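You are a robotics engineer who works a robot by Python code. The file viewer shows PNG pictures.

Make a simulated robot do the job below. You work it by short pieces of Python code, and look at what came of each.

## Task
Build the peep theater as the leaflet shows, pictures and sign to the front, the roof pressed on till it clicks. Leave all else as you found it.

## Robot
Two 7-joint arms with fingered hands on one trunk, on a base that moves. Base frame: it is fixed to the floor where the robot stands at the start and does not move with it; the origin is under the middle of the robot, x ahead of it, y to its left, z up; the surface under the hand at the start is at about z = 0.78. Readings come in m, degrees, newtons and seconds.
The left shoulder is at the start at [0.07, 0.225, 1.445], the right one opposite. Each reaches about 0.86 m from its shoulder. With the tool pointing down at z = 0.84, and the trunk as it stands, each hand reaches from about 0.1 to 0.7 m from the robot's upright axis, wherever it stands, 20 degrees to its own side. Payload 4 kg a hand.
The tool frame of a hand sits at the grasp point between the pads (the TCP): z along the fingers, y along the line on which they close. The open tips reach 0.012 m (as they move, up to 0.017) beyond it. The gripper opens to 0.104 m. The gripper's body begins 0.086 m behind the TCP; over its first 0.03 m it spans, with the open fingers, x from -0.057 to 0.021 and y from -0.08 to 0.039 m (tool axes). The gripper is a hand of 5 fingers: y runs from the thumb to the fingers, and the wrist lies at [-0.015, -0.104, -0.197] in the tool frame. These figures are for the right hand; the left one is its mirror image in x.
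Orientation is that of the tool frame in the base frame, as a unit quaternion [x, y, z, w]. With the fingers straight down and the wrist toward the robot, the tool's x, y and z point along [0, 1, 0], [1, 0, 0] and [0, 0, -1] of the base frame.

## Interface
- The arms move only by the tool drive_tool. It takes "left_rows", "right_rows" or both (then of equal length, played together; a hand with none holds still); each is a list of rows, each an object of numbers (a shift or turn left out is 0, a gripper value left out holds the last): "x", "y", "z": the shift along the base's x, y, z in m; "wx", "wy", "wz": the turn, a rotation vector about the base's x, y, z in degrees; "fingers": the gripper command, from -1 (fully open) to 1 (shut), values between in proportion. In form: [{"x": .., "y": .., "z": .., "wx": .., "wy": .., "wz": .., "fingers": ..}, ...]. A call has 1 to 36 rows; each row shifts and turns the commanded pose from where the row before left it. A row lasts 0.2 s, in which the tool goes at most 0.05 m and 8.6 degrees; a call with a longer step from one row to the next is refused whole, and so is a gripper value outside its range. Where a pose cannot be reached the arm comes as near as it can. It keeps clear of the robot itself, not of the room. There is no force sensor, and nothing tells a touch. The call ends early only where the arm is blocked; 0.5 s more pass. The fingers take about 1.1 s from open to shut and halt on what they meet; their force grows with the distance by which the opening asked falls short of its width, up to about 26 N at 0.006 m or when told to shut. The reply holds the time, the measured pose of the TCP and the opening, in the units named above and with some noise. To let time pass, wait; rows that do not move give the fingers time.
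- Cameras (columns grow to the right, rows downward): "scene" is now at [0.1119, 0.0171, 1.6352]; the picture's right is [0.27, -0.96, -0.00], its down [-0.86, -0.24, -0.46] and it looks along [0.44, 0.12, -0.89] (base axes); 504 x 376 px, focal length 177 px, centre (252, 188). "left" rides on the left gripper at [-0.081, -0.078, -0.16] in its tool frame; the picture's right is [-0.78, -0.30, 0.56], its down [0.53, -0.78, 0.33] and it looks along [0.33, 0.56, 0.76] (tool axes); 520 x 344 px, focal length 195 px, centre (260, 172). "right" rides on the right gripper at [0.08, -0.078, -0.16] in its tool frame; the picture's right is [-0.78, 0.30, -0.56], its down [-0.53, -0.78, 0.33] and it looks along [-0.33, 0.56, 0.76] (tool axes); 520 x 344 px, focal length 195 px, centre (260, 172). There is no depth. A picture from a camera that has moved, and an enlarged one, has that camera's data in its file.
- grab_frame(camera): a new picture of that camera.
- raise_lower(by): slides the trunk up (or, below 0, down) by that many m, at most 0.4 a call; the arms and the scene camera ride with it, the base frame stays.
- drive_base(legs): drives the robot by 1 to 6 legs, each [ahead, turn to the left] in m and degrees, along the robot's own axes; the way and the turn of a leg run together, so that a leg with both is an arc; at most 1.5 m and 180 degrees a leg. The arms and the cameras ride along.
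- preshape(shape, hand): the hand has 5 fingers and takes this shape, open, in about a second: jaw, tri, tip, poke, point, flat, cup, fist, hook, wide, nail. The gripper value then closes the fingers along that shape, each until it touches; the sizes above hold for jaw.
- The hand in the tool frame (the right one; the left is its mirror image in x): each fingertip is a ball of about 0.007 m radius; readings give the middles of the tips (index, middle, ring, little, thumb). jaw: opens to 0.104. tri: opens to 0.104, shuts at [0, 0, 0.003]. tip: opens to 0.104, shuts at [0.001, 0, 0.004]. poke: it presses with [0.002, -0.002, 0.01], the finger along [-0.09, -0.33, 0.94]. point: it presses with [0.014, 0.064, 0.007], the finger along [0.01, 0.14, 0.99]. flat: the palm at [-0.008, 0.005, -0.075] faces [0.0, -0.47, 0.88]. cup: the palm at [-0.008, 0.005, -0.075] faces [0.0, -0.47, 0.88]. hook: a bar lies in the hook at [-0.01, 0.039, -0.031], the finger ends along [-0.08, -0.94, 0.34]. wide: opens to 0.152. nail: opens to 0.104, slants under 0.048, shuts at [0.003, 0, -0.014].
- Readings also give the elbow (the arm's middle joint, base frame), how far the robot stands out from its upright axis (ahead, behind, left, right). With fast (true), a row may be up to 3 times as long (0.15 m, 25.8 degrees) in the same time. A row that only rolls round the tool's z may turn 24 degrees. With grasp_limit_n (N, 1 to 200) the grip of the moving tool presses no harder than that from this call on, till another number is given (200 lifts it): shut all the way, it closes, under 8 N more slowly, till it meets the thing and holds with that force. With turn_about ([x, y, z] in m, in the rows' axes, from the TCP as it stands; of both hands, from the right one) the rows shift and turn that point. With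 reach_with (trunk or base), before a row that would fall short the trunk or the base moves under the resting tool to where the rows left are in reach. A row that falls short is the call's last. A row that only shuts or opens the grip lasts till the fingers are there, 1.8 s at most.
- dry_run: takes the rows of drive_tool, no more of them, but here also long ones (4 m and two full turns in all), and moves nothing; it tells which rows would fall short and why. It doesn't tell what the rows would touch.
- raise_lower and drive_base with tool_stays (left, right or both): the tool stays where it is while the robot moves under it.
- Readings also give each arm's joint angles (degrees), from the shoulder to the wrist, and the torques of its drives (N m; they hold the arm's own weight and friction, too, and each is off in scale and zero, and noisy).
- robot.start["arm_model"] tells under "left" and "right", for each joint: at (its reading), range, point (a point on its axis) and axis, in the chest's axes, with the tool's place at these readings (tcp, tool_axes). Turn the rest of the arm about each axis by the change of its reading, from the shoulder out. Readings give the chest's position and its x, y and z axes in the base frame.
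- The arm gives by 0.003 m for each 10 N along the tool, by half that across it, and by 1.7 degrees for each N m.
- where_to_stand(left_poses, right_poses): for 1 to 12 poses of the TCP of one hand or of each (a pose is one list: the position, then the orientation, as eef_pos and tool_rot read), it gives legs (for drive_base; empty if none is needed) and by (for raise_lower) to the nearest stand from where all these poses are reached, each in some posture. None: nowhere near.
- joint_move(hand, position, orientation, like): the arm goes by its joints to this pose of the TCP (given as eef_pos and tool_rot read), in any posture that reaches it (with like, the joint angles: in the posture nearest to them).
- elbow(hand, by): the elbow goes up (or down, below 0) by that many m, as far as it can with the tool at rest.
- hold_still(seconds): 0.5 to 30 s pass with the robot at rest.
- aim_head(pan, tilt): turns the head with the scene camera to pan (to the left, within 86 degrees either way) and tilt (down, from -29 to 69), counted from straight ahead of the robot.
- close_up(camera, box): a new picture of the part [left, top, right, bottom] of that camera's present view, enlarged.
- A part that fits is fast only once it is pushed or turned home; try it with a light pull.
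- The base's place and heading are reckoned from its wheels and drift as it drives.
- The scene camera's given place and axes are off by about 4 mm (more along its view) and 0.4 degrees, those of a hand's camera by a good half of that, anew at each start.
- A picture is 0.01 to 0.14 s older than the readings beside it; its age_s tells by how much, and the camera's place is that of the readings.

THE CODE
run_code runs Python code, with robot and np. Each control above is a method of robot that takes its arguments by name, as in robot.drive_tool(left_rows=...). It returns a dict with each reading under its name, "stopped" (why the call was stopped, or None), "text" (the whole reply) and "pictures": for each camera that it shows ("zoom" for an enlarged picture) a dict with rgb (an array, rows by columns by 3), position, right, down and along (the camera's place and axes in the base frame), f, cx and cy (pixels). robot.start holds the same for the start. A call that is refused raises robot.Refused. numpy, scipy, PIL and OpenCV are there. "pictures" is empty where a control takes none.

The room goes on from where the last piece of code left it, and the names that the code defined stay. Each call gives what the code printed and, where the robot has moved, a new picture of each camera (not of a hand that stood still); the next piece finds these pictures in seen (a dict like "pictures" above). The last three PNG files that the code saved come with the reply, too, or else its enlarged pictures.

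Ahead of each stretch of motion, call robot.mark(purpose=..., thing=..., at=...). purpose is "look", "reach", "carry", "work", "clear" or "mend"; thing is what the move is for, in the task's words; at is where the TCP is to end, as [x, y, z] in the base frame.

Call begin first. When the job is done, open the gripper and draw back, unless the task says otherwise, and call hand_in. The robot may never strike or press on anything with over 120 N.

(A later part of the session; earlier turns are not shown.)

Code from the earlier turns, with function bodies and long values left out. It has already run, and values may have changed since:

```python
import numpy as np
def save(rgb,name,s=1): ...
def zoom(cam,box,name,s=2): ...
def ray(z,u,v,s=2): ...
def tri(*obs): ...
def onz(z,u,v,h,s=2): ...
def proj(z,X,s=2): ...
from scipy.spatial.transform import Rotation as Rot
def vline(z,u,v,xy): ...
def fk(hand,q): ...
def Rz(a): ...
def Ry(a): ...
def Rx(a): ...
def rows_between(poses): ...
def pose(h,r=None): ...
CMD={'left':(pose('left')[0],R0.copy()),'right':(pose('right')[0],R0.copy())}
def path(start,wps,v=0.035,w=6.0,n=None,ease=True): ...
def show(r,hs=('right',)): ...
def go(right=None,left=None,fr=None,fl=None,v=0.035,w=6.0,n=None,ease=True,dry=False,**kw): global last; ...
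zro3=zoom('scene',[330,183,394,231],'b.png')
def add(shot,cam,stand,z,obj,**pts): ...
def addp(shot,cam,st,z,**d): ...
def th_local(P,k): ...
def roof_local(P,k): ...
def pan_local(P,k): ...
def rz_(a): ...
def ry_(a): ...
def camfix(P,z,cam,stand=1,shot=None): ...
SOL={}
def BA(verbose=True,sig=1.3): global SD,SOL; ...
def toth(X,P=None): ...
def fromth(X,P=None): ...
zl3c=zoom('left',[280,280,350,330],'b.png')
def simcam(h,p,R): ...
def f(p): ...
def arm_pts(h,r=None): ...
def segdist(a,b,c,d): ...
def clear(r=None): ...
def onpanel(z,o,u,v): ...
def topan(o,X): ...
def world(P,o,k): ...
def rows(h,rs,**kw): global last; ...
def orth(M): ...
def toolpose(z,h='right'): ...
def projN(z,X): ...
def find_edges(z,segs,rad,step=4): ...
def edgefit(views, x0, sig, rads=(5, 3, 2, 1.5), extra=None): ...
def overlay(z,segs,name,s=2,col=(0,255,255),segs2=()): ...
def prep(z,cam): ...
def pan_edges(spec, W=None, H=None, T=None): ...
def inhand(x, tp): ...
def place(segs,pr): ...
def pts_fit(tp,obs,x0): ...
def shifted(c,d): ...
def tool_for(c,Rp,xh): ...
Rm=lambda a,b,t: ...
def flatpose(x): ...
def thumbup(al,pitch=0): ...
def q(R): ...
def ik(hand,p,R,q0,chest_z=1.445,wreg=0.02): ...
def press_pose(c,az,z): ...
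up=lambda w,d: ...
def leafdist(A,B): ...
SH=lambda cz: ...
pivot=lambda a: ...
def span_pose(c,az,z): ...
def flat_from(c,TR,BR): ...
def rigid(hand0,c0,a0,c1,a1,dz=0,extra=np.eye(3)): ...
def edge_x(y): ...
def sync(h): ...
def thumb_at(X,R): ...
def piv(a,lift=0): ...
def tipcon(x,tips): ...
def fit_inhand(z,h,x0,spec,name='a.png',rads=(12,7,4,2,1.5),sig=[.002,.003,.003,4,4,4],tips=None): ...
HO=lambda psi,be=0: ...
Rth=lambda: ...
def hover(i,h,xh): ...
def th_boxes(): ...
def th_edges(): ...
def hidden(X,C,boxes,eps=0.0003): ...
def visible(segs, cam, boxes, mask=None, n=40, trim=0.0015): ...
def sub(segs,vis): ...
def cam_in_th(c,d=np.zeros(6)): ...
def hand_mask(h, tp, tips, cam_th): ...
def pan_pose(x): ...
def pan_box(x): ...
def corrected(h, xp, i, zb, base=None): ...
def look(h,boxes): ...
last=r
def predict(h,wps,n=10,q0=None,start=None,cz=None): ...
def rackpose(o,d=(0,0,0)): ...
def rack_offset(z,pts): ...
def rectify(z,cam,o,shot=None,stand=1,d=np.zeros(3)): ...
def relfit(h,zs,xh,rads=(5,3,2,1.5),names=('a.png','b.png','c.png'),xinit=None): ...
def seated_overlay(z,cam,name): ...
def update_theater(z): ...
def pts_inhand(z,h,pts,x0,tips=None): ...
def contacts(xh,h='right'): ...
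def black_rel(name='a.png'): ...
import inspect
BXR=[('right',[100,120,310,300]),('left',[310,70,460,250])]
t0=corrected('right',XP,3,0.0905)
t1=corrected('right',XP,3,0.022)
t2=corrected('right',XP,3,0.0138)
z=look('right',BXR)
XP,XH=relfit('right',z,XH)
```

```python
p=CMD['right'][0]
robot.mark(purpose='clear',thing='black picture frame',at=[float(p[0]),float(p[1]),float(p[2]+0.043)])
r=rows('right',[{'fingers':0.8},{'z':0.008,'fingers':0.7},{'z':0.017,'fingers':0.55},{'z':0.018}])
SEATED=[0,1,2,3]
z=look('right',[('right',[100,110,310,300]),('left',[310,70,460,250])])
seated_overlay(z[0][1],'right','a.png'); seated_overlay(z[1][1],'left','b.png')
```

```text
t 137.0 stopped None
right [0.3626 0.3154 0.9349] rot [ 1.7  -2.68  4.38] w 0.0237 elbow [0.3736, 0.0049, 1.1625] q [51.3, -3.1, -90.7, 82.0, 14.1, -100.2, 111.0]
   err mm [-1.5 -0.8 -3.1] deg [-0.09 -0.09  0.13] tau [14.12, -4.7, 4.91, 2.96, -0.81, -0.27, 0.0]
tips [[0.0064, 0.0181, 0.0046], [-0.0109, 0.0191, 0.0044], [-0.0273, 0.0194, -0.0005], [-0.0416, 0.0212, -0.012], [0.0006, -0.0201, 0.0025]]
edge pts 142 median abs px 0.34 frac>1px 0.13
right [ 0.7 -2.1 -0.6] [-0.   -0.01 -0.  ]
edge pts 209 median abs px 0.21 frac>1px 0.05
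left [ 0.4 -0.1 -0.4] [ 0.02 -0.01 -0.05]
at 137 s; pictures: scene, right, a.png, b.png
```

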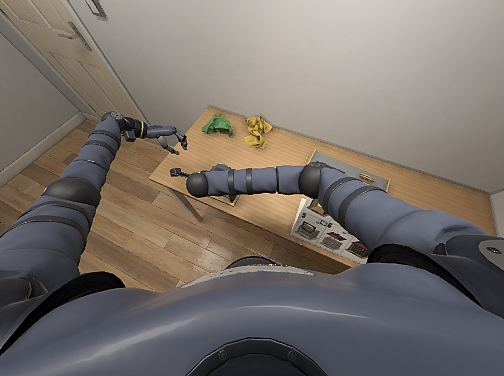

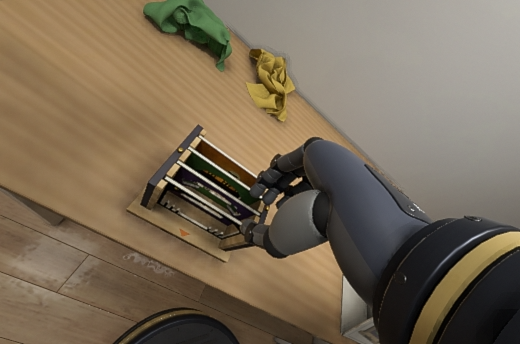

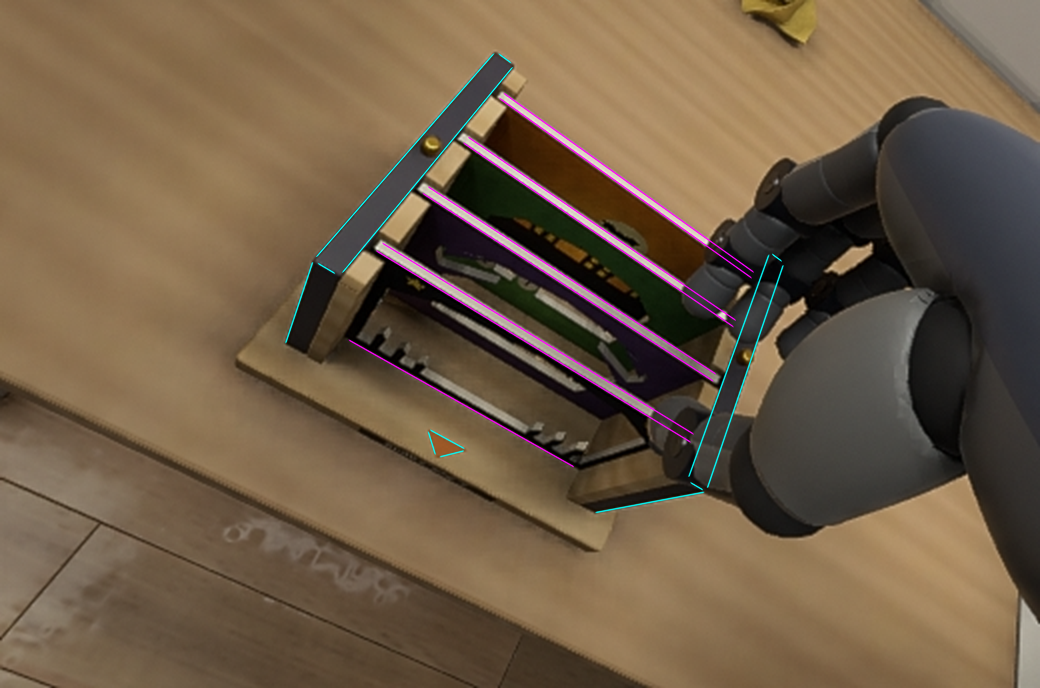

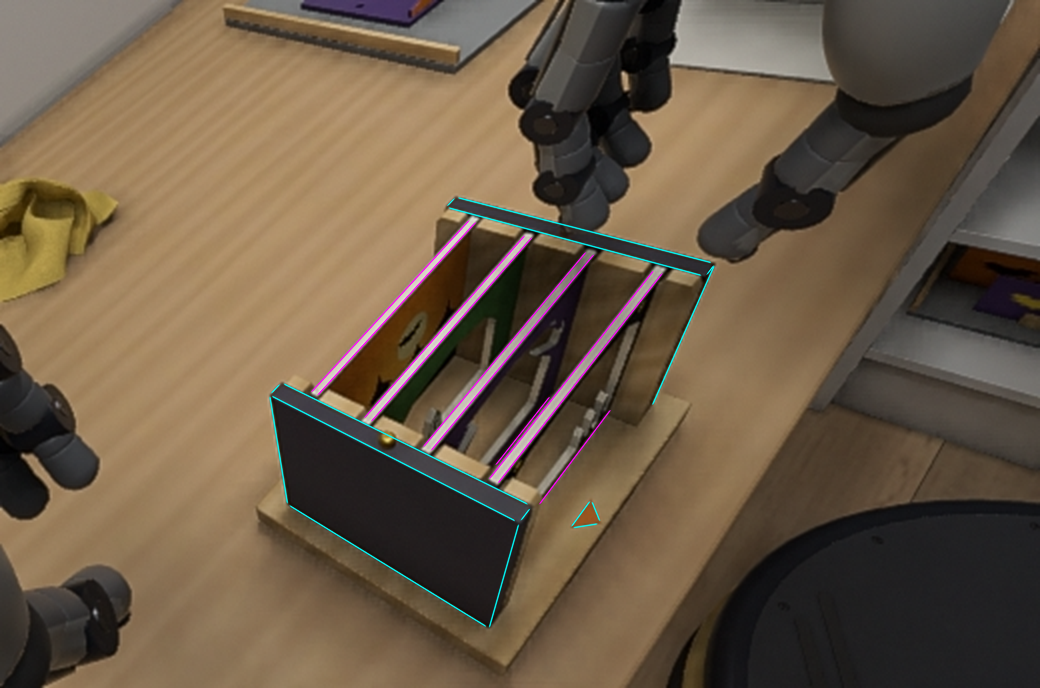

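```python
print(SOL)
zs=zoom('scene',[285,190,385,270],'a.png')
zs2=zoom('scene',[295,135,395,205],'b.png')
zl=zoom('left',[320,0,440,90],'c.png')
```

```text
{'scene_t0': np.float64(-0.0016816445151490275), 'scene_r0': np.float64(-0.1363455054968901), 'scene_t1': np.float64(0.0031964727090555995), 'scene_r1': np.float64(-0.14343812655362187), 'scene_t2': np.float64(-0.001473967496329501), 'scene_r2': np.float64(0.28401790888294437), 'left_t0': np.float64(-0.002866774734348142), 'left_r0': np.float64(0.0446036089295923), 'left_t1': np.float64(-2.8331616049402125e-05), 'left_r1': np.float64(-0.07814983916783172), 'left_t2': np.float64(-4.657602943704488e-05), 'left_r2': np.float64(0.2061149412148726), 'right_t0': np.float64(0.0002594324976496407), 'right_r0': np.float64(-0.24097164739999866), 'right_t1': np.float64(-0.0020813632017553318), 'right_r1': np.float64(-0.11387828311168048), 'right_t2': np.float64(-0.0008799516022990397), 'right_r2': np.float64(0.056329146394912086), 'dx': np.float64(0.00025792966040516404), 'dy': np.float64(0.0002137212200873336), 'dyaw': np.float64(0.5495554862979672), 'PW': np.float64(0.11954054257166019), 'PH': np.float64(0.08675846204147433), 'PT': np.float64(0.0029995796161561387), 'ztray': np.float64(0.7898411670899319), 'gx': np.float64(0.7542717111534032), 'gy': np.float64(-0.26955073890774445), 'gyaw': np.float64(-4.386186181329636), 'glean': np.float64(-0.025910091089689283), 'kx': np.float64(0.7042410121189485), 'ky': np.float64(-0.26569841496310564), 'kyaw': np.float64(-4.399055561653873), 'klean': np.float64(0.04296549304466659), 'ox': np.float64(0.6543636369762235), 'oy': np.float64(-0.2618821927081793), 'oyaw': np.float64(-4.399449553469796), 'olean': np.float64(0.019175628237724725), 'px': np.float64(0.6044229152337962), 'py':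 np.float64(-0.2579860865983588), 'pyaw': np.float64(-4.53790230769976), 'plean': np.float64(-0.027506737286106482), 'rx': np.float64(0.6928934376629493), 'ry': np.float64(-0.0837167642108321), 'ryaw': np.float64(-4.3302585203996315), 'rz': np.float64(0.7936896439195387), 'rw': np.float64(0.07582930701711069), 'rd': np.float64(0.055646092029134994), 'rh': np.float64(0.06533440486774579), 'rhx': np.float64(-7.808884792899121e-05), 'rc': np.float64(0.009670445718631283), 'rch': np.float64(0.033559286350349805), 'rcx': np.float64(0.004110788638123642), 'tx': np.float64(0.3978886775522584), 'ty': np.float64(0.343865414671422), 'tyaw': np.float64(0.9917221889841114), 'tz': np.float64(0.7948626288390909), 'bx': np.float64(0.06171241109484482), 'by': np.float64(0.07978899837844569), 'wx': np.float64(0.04983792614897818), 'wi': np.float64(0.06177088238105311), 'wo': np.float64(0.06957674753776731), 'wh': np.float64(0.0900921771128941), 'ri': np.float64(0.055715818525367514), 'ph': np.float64(0.004632330313703336), 'pgx': np.float64(-0.00010308030731485733), 't1': np.float64(-0.0521798892645284), 't2': np.float64(-0.060044650075243976), 't3': np.float64(0.009015127013375666), 's0_t0': np.float64(9.359804392209187e-05), 's0_r0': np.float64(-0.0421307280327574), 's0_t1': np.float64(2.693102802117635e-05), 's0_r1': np.float64(0.004599084542968841), 's0_t2': np.float64(-3.996203104994743e-05), 's0_r2': np.float64(-0.0042018192107107066), 's1_t0': np.float64(-0.00011048402020460433), 's1_r0': np.float64(0.036264391406796596), 's1_t1': np.float64(3.5798024713580347e-06), 's1_r1': np.float64(-0.010270463945556264), 's1_t2': np.float64(2.531072958388852e-05), 's1_r2': np.float64(0.01497410358150219), 'l1_t0': np.float64(-0.00013237733428738375), 'l1_r0': np.float64(-0.0028428428096172707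), 'l1_t1': np.float64(0.0001064200633558917), 'l1_r1': np.float64(-0.010928427573206194), 'l1_t2': np.float64(0.0001870385379929576), 'l1_r2': np.float64(0.023712702369197633), 'l0_t0': np.float64(-9.414058451169919e-05), 'l0_r0': np.float64(-0.014933466319218588), 'l0_t1': np.float64(0.0002631066196629143), 'l0_r1': np.float64(-0.07117898800966495), 'l0_t2': np.float64(-6.524431815179536e-05), 'l0_r2': np.float64(0.04863046863556832), 'r0_t0': np.float64(-0.00021228704009573272), 'r0_r0': np.float64(0.0021266968569930776), 'r0_t1': np.float64(-0.00014045354193652625), 'r0_r1': np.float64(-0.024096787022479377), 'r0_t2': np.float64(-0.0001337810925659517), 'r0_r2': np.float64(0.02879794654755231), 'r0b_t0': np.float64(0.00023522469693943804), 'r0b_r0': np.float64(-0.03332307439206041), 'r0b_t1': np.float64(4.697503328146659e-05), 'r0b_r1': np.float64(0.04759337157235897), 'r0b_t2': np.float64(0.0004805210452145769), 'r0b_r2': np.float64(-0.0527701803415654), 'r1_t0': np.float64(-0.0002457929142446025), 'r1_r0': np.float64(-0.0014626271893789272), 'r1_t1': np.float64(-0.0003329193996980845), 'r1_r1': np.float64(-0.028211806187458516), 'r1_t2': np.float64(-4.5704094601493056e-05), 'r1_r2': np.float64(0.04000154967437339), 'l2_t0': np.float64(-5.1403202891744837e-05), 'l2_r0': np.float64(0.061646386855142905), 'l2_t1': np.float64(-0.0003020810276223132), 'l2_r1': np.float64(0.033572411855405514), 'l2_t2': np.float64(-0.0001588450287460591), 'l2_r2': np.float64(-0.06437690459933107), 'r2_t0': np.float64(-0.00014009524614603974), 'r2_r0': np.float64(0.0041980513750150125), 'r2_t1': np.float64(0.00036174929214222775), 'r2_r1': np.float64(-0.008999553745544743), 'r2_t2': np.float64(-0.00021006261163473706), 'r2_r2': np.float64(-0.021080639846983162), 'r3_t0': np.float64(0.00039390309611931544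), 'r3_r0': np.float64(0.005534046573347734), 'r3_t1': np.float64(-8.97697401996365e-06), 'r3_r1': np.float64(0.0036105956055440137), 'r3_t2': np.float64(-8.421295747189753e-05), 'r3_r2': np.float64(0.00961381040397564), 'f0_0': np.float64(-0.000609159741371909), 'f0_1': np.float64(0.0005619878485958716), 'f0_2': np.float64(0.0012284997368568144), 'f1_0': np.float64(-4.9963109675766294e-05), 'f1_1': np.float64(0.0006624653605376428), 'f1_2': np.float64(-0.0004110041495651637), 'f4_0': np.float64(3.4456962370386686e-05), 'f4_1': np.float64(0.0008094916031449505), 'f4_2': np.float64(0.0007037883981528153), 'l3_t0': np.float64(0.00017966518772840253), 'l3_r0': np.float64(-0.03615876188700868), 'l3_t1': np.float64(-7.24238531950516e-05), 'l3_r1': np.float64(0.03606657965058217), 'l3_t2': np.float64(3.63283090344542e-05), 'l3_r2': np.float64(0.009270790218909322)}
at 137 s; pictures: a.png, b.png, c.png
```

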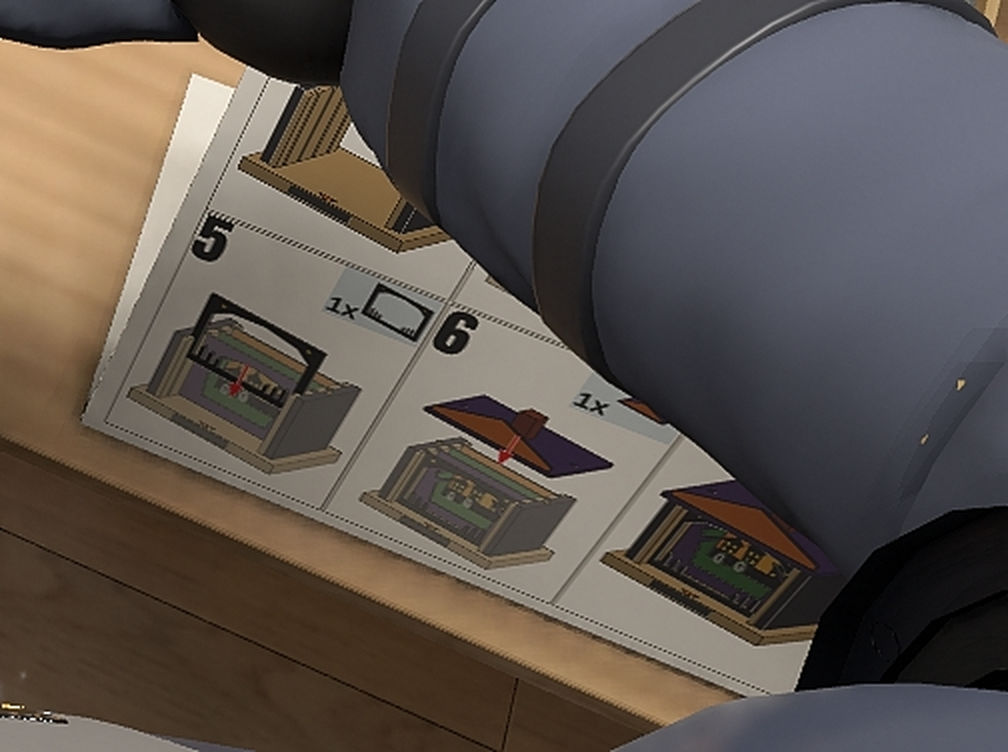

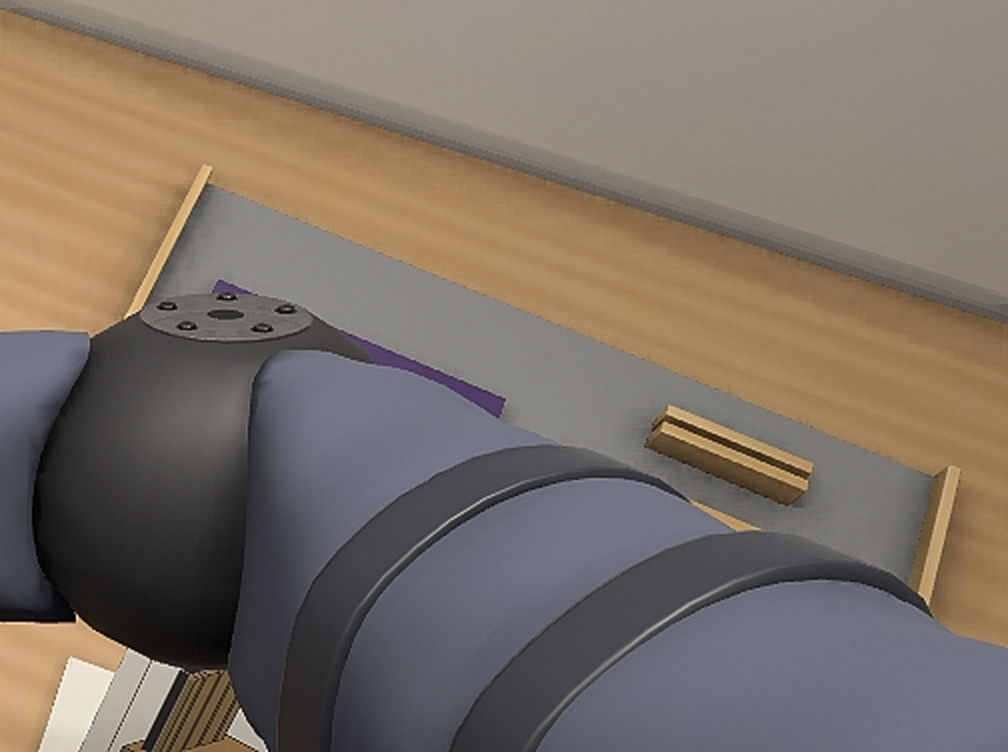

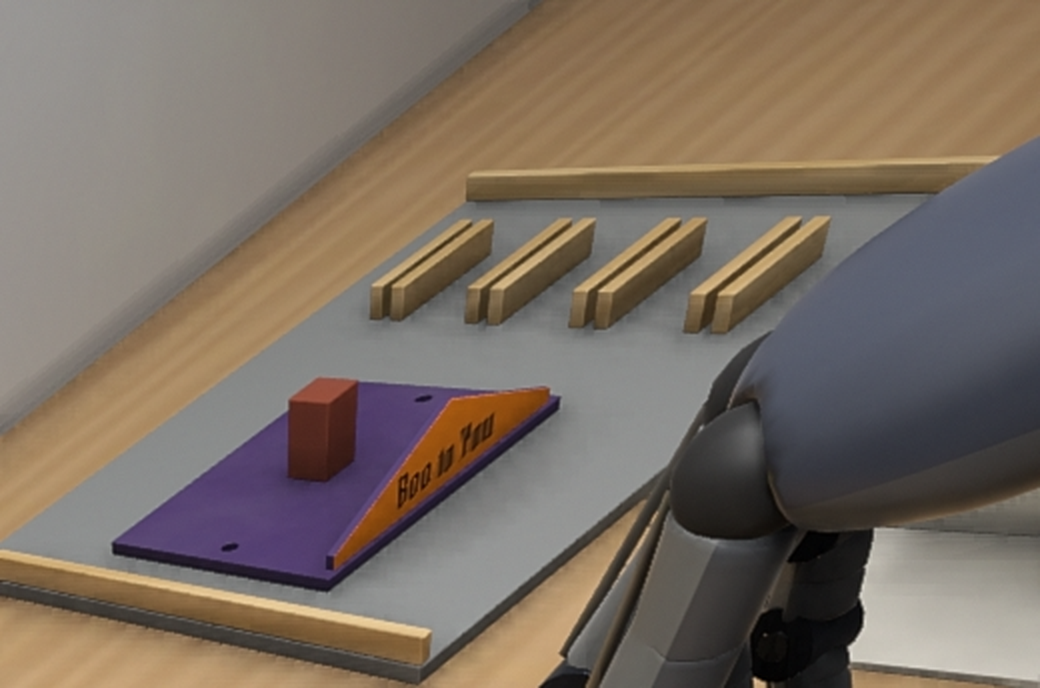

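```python
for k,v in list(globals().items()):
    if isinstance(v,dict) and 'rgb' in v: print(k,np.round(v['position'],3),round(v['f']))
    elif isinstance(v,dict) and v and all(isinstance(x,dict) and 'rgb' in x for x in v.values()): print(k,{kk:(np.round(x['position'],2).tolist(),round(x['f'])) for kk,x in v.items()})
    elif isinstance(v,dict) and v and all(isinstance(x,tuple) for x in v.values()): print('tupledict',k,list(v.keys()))
zl2=zoom('left',[325,25,400,85],'c.png')
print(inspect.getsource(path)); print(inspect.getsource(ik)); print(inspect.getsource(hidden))
```

```text
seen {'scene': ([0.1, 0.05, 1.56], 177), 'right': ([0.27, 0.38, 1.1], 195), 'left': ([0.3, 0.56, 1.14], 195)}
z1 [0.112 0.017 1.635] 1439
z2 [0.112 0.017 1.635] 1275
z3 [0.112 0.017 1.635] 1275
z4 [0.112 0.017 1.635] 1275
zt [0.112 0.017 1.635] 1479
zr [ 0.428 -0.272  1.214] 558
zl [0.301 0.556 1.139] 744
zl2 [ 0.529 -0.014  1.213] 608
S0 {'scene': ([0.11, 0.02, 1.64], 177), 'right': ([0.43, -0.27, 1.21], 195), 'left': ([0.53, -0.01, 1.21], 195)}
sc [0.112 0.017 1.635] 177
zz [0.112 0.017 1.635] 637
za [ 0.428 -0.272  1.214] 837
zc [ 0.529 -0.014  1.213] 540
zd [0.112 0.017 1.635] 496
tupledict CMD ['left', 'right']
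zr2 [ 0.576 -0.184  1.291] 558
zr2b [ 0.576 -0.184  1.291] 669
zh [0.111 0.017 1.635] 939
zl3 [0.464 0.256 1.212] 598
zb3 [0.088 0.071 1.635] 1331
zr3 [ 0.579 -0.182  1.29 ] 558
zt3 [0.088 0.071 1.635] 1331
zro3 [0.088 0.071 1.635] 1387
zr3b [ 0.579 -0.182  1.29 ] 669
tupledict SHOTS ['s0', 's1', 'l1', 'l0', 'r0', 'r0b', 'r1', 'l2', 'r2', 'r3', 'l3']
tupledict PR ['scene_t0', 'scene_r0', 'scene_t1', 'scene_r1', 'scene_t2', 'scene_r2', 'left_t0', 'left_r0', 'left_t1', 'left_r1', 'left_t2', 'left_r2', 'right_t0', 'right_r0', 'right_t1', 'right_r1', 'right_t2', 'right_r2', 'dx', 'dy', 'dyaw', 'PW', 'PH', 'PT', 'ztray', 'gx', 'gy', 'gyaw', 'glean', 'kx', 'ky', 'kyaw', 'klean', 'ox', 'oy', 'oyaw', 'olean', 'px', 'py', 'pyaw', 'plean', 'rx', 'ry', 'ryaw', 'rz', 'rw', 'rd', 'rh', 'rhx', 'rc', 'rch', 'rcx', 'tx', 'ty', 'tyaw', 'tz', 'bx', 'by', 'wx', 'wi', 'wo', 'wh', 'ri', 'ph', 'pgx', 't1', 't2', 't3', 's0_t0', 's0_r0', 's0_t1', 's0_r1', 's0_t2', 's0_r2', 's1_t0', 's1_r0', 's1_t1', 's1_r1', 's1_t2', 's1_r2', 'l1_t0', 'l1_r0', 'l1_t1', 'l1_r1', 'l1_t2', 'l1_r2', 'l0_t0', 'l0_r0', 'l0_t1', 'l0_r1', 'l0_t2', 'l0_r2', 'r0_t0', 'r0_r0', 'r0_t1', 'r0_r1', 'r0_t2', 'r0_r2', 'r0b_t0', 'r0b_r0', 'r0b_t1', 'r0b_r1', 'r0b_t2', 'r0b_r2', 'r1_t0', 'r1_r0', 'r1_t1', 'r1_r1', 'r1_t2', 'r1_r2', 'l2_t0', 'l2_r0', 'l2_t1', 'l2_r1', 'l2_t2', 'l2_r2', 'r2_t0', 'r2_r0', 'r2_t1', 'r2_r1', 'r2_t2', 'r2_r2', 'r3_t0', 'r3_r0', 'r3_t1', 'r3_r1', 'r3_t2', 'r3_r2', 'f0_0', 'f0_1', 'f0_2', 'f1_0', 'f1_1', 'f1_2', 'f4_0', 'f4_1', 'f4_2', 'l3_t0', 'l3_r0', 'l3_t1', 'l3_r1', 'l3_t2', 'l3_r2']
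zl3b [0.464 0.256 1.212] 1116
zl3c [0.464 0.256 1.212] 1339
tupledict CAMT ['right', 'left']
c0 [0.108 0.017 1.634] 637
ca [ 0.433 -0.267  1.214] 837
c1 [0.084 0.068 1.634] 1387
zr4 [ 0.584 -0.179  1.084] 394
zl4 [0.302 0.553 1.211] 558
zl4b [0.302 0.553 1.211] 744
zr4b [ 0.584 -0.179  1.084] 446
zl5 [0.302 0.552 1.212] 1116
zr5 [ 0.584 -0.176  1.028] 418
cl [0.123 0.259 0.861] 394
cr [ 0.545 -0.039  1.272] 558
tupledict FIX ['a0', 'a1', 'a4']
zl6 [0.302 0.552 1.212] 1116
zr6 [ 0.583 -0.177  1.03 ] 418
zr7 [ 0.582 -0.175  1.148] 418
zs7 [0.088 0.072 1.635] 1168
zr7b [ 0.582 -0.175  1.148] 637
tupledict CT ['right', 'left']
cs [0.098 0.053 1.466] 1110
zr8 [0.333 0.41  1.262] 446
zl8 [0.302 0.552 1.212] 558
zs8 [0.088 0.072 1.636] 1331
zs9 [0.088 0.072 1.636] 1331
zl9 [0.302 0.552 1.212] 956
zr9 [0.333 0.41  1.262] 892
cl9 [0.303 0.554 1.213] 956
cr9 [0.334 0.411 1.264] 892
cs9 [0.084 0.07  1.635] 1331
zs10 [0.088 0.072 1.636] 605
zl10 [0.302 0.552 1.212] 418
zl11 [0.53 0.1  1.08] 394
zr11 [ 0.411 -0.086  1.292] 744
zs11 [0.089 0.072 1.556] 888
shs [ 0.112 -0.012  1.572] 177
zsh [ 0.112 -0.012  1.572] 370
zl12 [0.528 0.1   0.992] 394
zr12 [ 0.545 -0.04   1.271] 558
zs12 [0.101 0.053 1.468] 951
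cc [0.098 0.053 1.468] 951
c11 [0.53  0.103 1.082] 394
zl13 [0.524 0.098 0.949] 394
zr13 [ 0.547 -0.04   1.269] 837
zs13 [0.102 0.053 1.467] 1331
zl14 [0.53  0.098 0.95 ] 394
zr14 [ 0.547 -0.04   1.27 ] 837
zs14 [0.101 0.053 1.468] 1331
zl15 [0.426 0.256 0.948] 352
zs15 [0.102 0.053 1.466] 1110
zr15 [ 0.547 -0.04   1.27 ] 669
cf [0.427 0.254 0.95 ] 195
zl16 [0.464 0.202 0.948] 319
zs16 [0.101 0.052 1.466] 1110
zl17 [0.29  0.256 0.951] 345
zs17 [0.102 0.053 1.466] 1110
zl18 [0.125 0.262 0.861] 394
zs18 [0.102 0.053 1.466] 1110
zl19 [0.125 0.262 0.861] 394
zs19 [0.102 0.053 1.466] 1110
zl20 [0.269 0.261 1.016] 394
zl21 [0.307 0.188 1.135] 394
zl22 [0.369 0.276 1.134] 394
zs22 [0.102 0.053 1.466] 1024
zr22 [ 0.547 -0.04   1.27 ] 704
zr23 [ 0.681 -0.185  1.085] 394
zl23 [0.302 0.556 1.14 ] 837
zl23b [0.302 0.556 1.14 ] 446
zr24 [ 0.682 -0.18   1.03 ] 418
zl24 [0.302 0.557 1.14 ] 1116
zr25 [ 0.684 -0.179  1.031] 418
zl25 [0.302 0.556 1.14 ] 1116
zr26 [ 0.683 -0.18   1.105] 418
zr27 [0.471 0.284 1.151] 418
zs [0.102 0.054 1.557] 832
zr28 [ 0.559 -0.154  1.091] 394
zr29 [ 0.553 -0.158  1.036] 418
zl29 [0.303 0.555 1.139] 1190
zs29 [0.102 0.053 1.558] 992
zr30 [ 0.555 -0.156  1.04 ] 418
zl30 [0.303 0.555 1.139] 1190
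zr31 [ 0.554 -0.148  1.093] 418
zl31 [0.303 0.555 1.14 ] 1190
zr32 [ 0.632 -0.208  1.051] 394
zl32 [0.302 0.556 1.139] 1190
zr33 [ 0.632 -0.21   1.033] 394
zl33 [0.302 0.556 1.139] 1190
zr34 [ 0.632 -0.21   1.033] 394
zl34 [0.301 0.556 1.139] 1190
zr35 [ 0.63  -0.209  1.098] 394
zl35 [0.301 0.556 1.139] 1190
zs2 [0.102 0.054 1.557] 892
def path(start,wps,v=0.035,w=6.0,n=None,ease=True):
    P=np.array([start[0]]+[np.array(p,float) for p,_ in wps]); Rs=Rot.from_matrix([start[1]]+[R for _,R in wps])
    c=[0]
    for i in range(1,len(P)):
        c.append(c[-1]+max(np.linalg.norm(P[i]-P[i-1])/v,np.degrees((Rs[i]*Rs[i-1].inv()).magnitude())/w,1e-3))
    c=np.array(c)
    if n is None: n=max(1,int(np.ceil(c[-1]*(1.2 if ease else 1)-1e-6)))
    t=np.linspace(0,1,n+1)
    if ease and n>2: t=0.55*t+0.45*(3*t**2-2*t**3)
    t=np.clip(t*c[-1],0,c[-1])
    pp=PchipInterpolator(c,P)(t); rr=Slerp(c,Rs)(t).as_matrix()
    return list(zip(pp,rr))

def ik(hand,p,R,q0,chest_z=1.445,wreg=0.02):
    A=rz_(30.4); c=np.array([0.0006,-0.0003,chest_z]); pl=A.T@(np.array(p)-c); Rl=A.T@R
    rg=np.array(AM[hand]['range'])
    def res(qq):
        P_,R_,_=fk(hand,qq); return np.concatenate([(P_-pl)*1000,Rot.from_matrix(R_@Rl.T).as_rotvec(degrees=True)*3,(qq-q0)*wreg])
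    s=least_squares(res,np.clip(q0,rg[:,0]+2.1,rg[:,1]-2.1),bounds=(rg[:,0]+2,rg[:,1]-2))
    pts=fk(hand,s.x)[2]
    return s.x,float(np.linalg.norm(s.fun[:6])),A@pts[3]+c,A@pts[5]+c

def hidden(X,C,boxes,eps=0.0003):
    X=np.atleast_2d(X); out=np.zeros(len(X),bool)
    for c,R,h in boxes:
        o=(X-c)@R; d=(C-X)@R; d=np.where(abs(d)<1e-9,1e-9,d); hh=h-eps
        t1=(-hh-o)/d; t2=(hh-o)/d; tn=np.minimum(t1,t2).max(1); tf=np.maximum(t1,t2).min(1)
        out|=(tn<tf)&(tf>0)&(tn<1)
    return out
at 137 s; pictures: c.png
```

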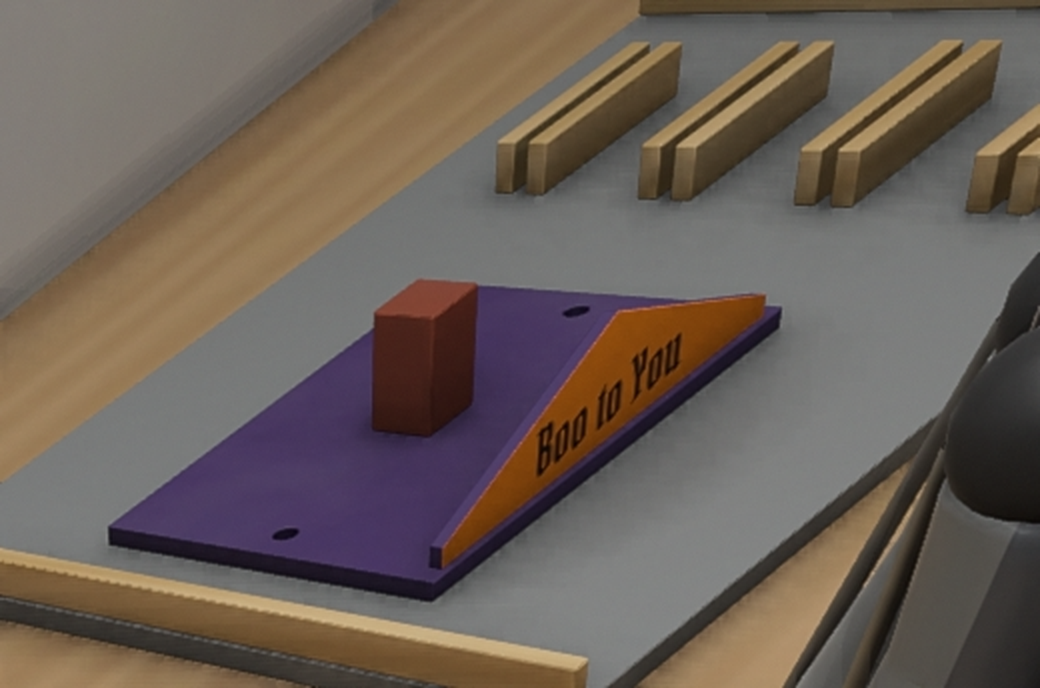

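```python
RP=dict(hx=0.056,hy=0.076,t=0.005,cx=0.004,cxh=0.009,cyh=0.014,ch=0.032,gx=-0.0545,gy=0.069,g0=0.005,g1=0.030)
def roof_edges(P=None):
    P=P or RP; A=np.array; E=[]
    hx,hy,t=P['hx'],P['hy'],P['t']
    C=[A([hx,hy,0]),A([-hx,hy,0]),A([-hx,-hy,0]),A([hx,-hy,0])]
    for i in range(4):
        a,b=C[i],C[(i+1)%4]; E+=[(a,b),(a-[0,0,t],b-[0,0,t])]
    K=[A([P['cx']+sx*P['cxh'],sy*P['cyh'],0]) for sx,sy in ((1,1),(-1,1),(-1,-1),(1,-1))]
    for i in range(4):
        a,b=K[i],K[(i+1)%4]; u=A([0,0,P['ch']]); E+=[(a,b),(a+u,b+u),(a,a+u)]
    g=P['gx']
    G=[A([g,P['gy'],0]),A([g,P['gy'],P['g0']]),A([g,0,P['g1']]),A([g,-P['gy'],P['g0']]),A([g,-P['gy'],0])]
    E+=[(G[1],G[2]),(G[2],G[3]),(G[4],G[0])]
    return E
def roof_boxes(pr,P=None):
    P=P or RP; c,R=pr; A=np.array
    B=[(A([0,0,-P['t']/2]),A([P['hx'],P['hy'],P['t']/2])),(A([P['cx'],0,P['ch']/2]),A([P['cxh'],P['cyh'],P['ch']/2]))]
    for k in range(6):
        yy=P['gy']*(1-k/6); hh=P['g0']+(P['g1']-P['g0'])*k/6
        B.append((A([P['gx']+0.0018,0,hh/2]),A([0.0015,yy,hh/2])))
    return [(c+R@a,R,h) for a,h in B]
pr0=(np.array([SOL['rx'],SOL['ry'],SOL['rz']]),rz_(SOL['ryaw']))
for z,cam,nm in ((zl2,'left','a.png'),(zro3,'scene','b.png'),(zl3c,'left','c.png')):
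    cm=prep(z,cam); E=place(roof_edges(),pr0); overlay(cm,sub(E,visible(E,cm,roof_boxes(pr0))),nm)
```

```text
at 137 s; pictures: a.png, b.png, c.png
```

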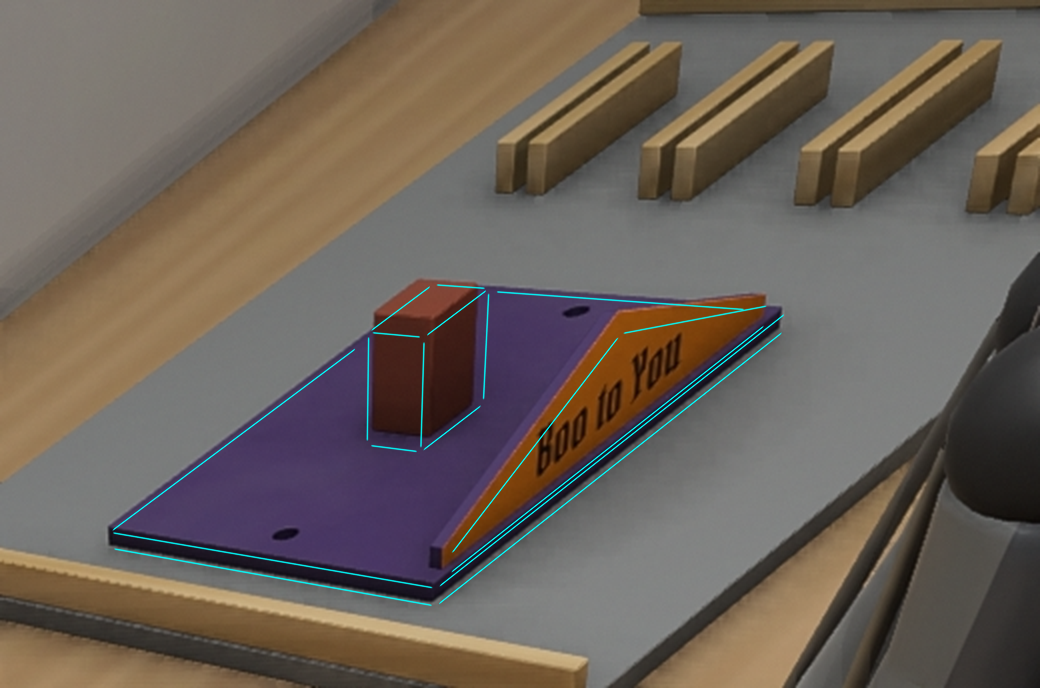

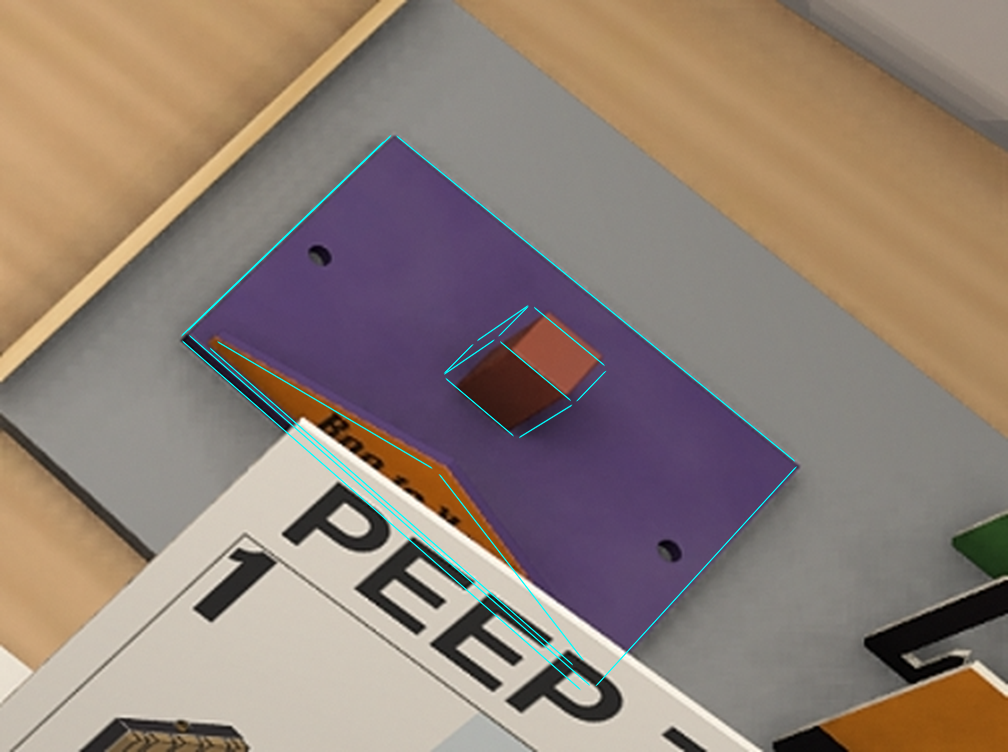

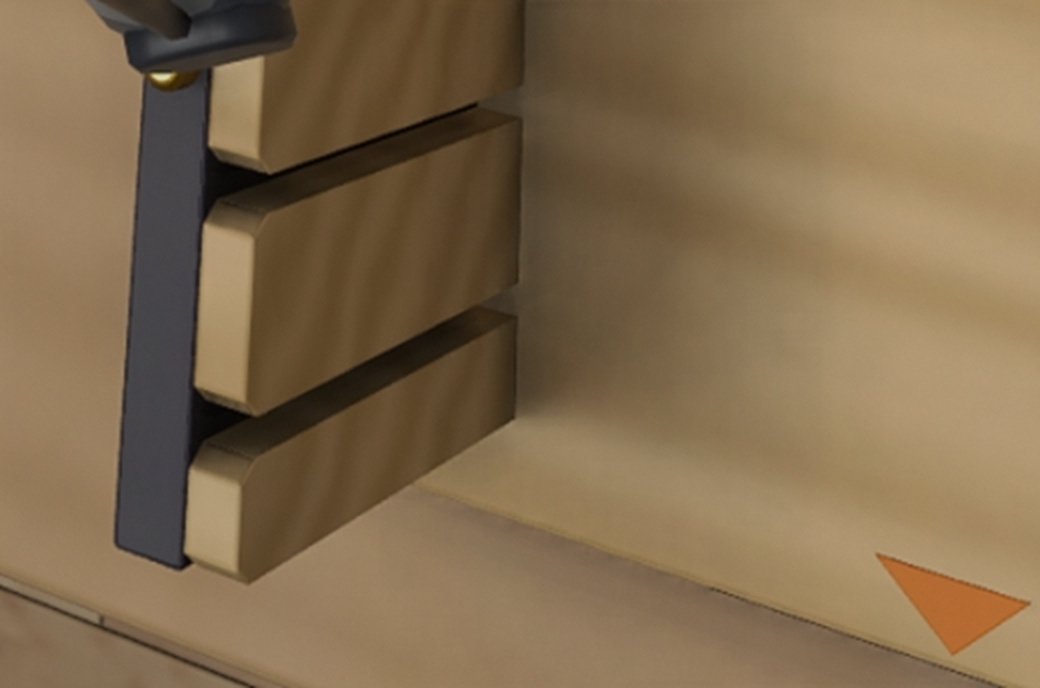

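```python
RP.update(cxh=0.01,cyh=0.01,ch=0.034,g1=0.034,g0=0.006,gx=-0.054)
keys=list(RP)
def camd(c,d,ctr):
    D=Rot.from_rotvec(d[3:6],degrees=True).as_matrix(); Rc=D@np.array([c['right'],c['down'],c['along']]).T
    o=dict(c); o.update(position=ctr+D@(np.array(c['position'])-ctr)+d[:3],right=Rc[:,0],down=Rc[:,1],along=Rc[:,2]); return o
cA=prep(zl2,'left'); cB=prep(zro3,'scene')
E0=place(roof_edges(),pr0)
def leafmask(cm):
    def m(X):
        q=projN(cm,X)*2
        return (q[:,1]>418+(q[:,0]-302)*(655-418)/(628-302)-8)&(q[:,1]>418+(302-q[:,0])*0.95-8)
    return m
vA=visible(E0,cA,roof_boxes(pr0)); vB=visible(E0,cB,roof_boxes(pr0),leafmask(cB))
nk=len(keys)
def PP(x): return dict(zip(keys,x[:nk]))
def prx(x): return (pr0[0]+x[nk:nk+3],rz_(SOL['ryaw']+x[nk+3]))
V=[(lambda x:camd(cA,x[nk+4:nk+10],pr0[0]),lambda x:sub(place(roof_edges(PP(x)),prx(x)),vA)),(lambda x:cB,lambda x:sub(place(roof_edges(PP(x)),prx(x)),vB))]
x0=np.r_[[RP[k] for k in keys],0,0,0,0,0,0,0.0,0,0,0]; x0[nk+6]=-0.002
x,sd=edgefit(V,x0,[.002]*nk+[.002]*3+[.5]+[.003]*3+[.3]*3,rads=(5,4,3,2,1.5))
print({k:round(v*1000,1) for k,v in PP(x).items()},(sd[:nk]*1000).round(2)); print(x[nk:].round(4))
overlay(V[0][0](x),V[0][1](x),'a.png'); overlay(V[1][0](x),V[1][1](x),'b.png')
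xroof=x
```

```text
edge pts 729 median abs px 0.2 frac>1px 0.01
{'hx': np.float64(56.1), 'hy': np.float64(76.3), 't': np.float64(5.3), 'cx': np.float64(4.3), 'cxh': np.float64(9.7), 'cyh': np.float64(9.7), 'ch': np.float64(33.5), 'gx': np.float64(-53.5), 'gy': np.float64(68.8), 'g0': np.float64(5.4), 'g1': np.float64(32.7)} [0.11 0.14 0.07 0.09 0.07 0.06 0.12 0.13 1.91 0.78 0.19]
[-0.0001 -0.0007 -0.0003  0.0281 -0.0006 -0.0011 -0.0022 -0.0015 -0.0085 -0.1715]
at 137 s; pictures: a.png, b.png
```

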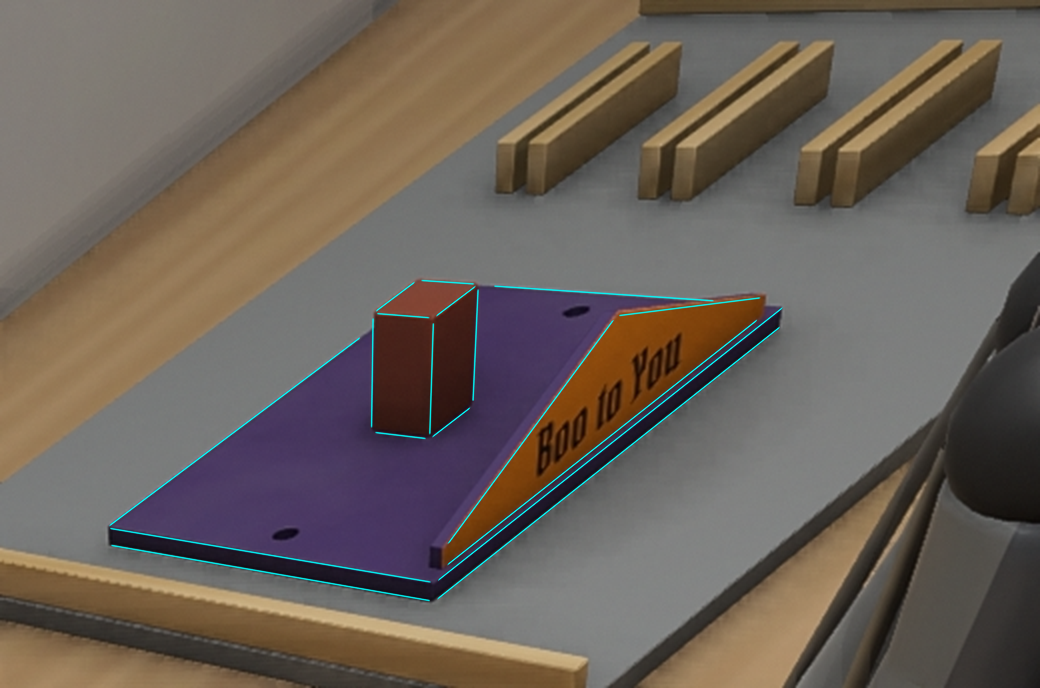

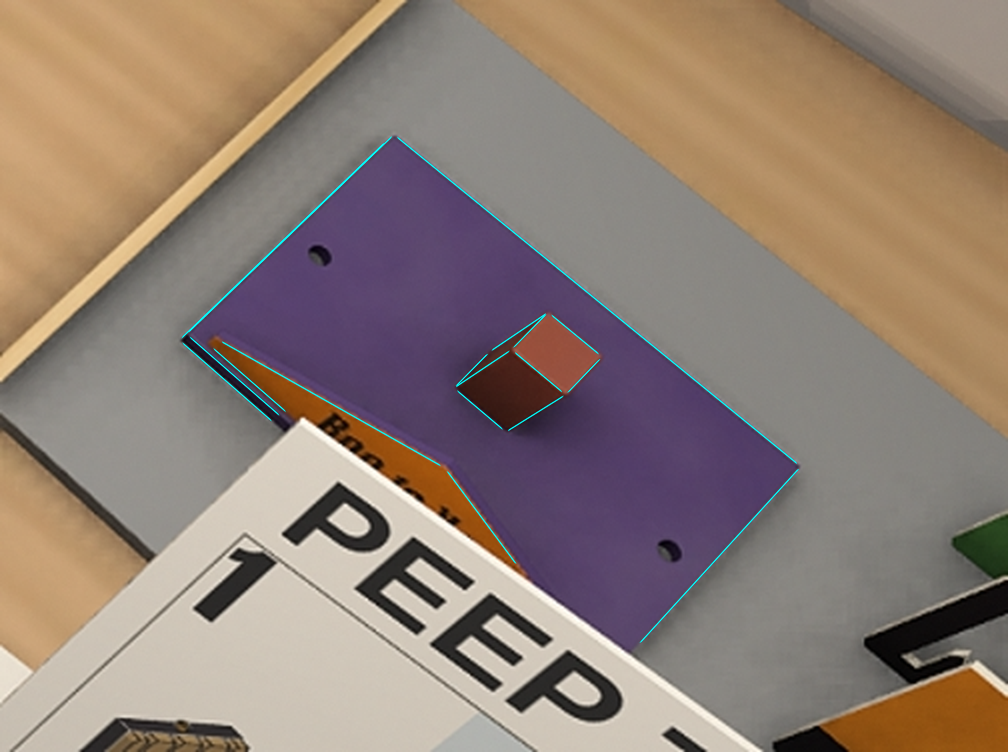

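```python
RP=PP(xroof); RP.update(t=0.0052)
PRF=prx(xroof)
zt_=zoom('left',[360,50,480,150],'a.png'); cm=prep(zt_,'left')
p,R=pose('right'); tips=last['right_fingertips']
segs=[]
for yy in np.arange(-0.07,0.061,0.01): segs.append((p+R@[0,yy,0.01],p+R@[0,yy,-0.06]))
for zz in np.arange(-0.06,0.011,0.01): segs.append((p+R@[0,-0.07,zz],p+R@[0,0.06,zz]))
s2=[(p+R@[0,0,0.01],p+R@[0,0,-0.06]),(p+R@[0,-0.07,0],p+R@[0,0.06,0])]
overlay(cm,segs,'b.png',segs2=s2)
print(projN(cm,[p+R@np.array(t) for t in tips])*2)
```

```text
[[378.4807 540.9503]
 [411.9047 486.5331]
 [453.0358 418.0041]
 [491.263  324.9665]
 [637.8714 572.4689]]
at 137 s; pictures: a.png, b.png
```

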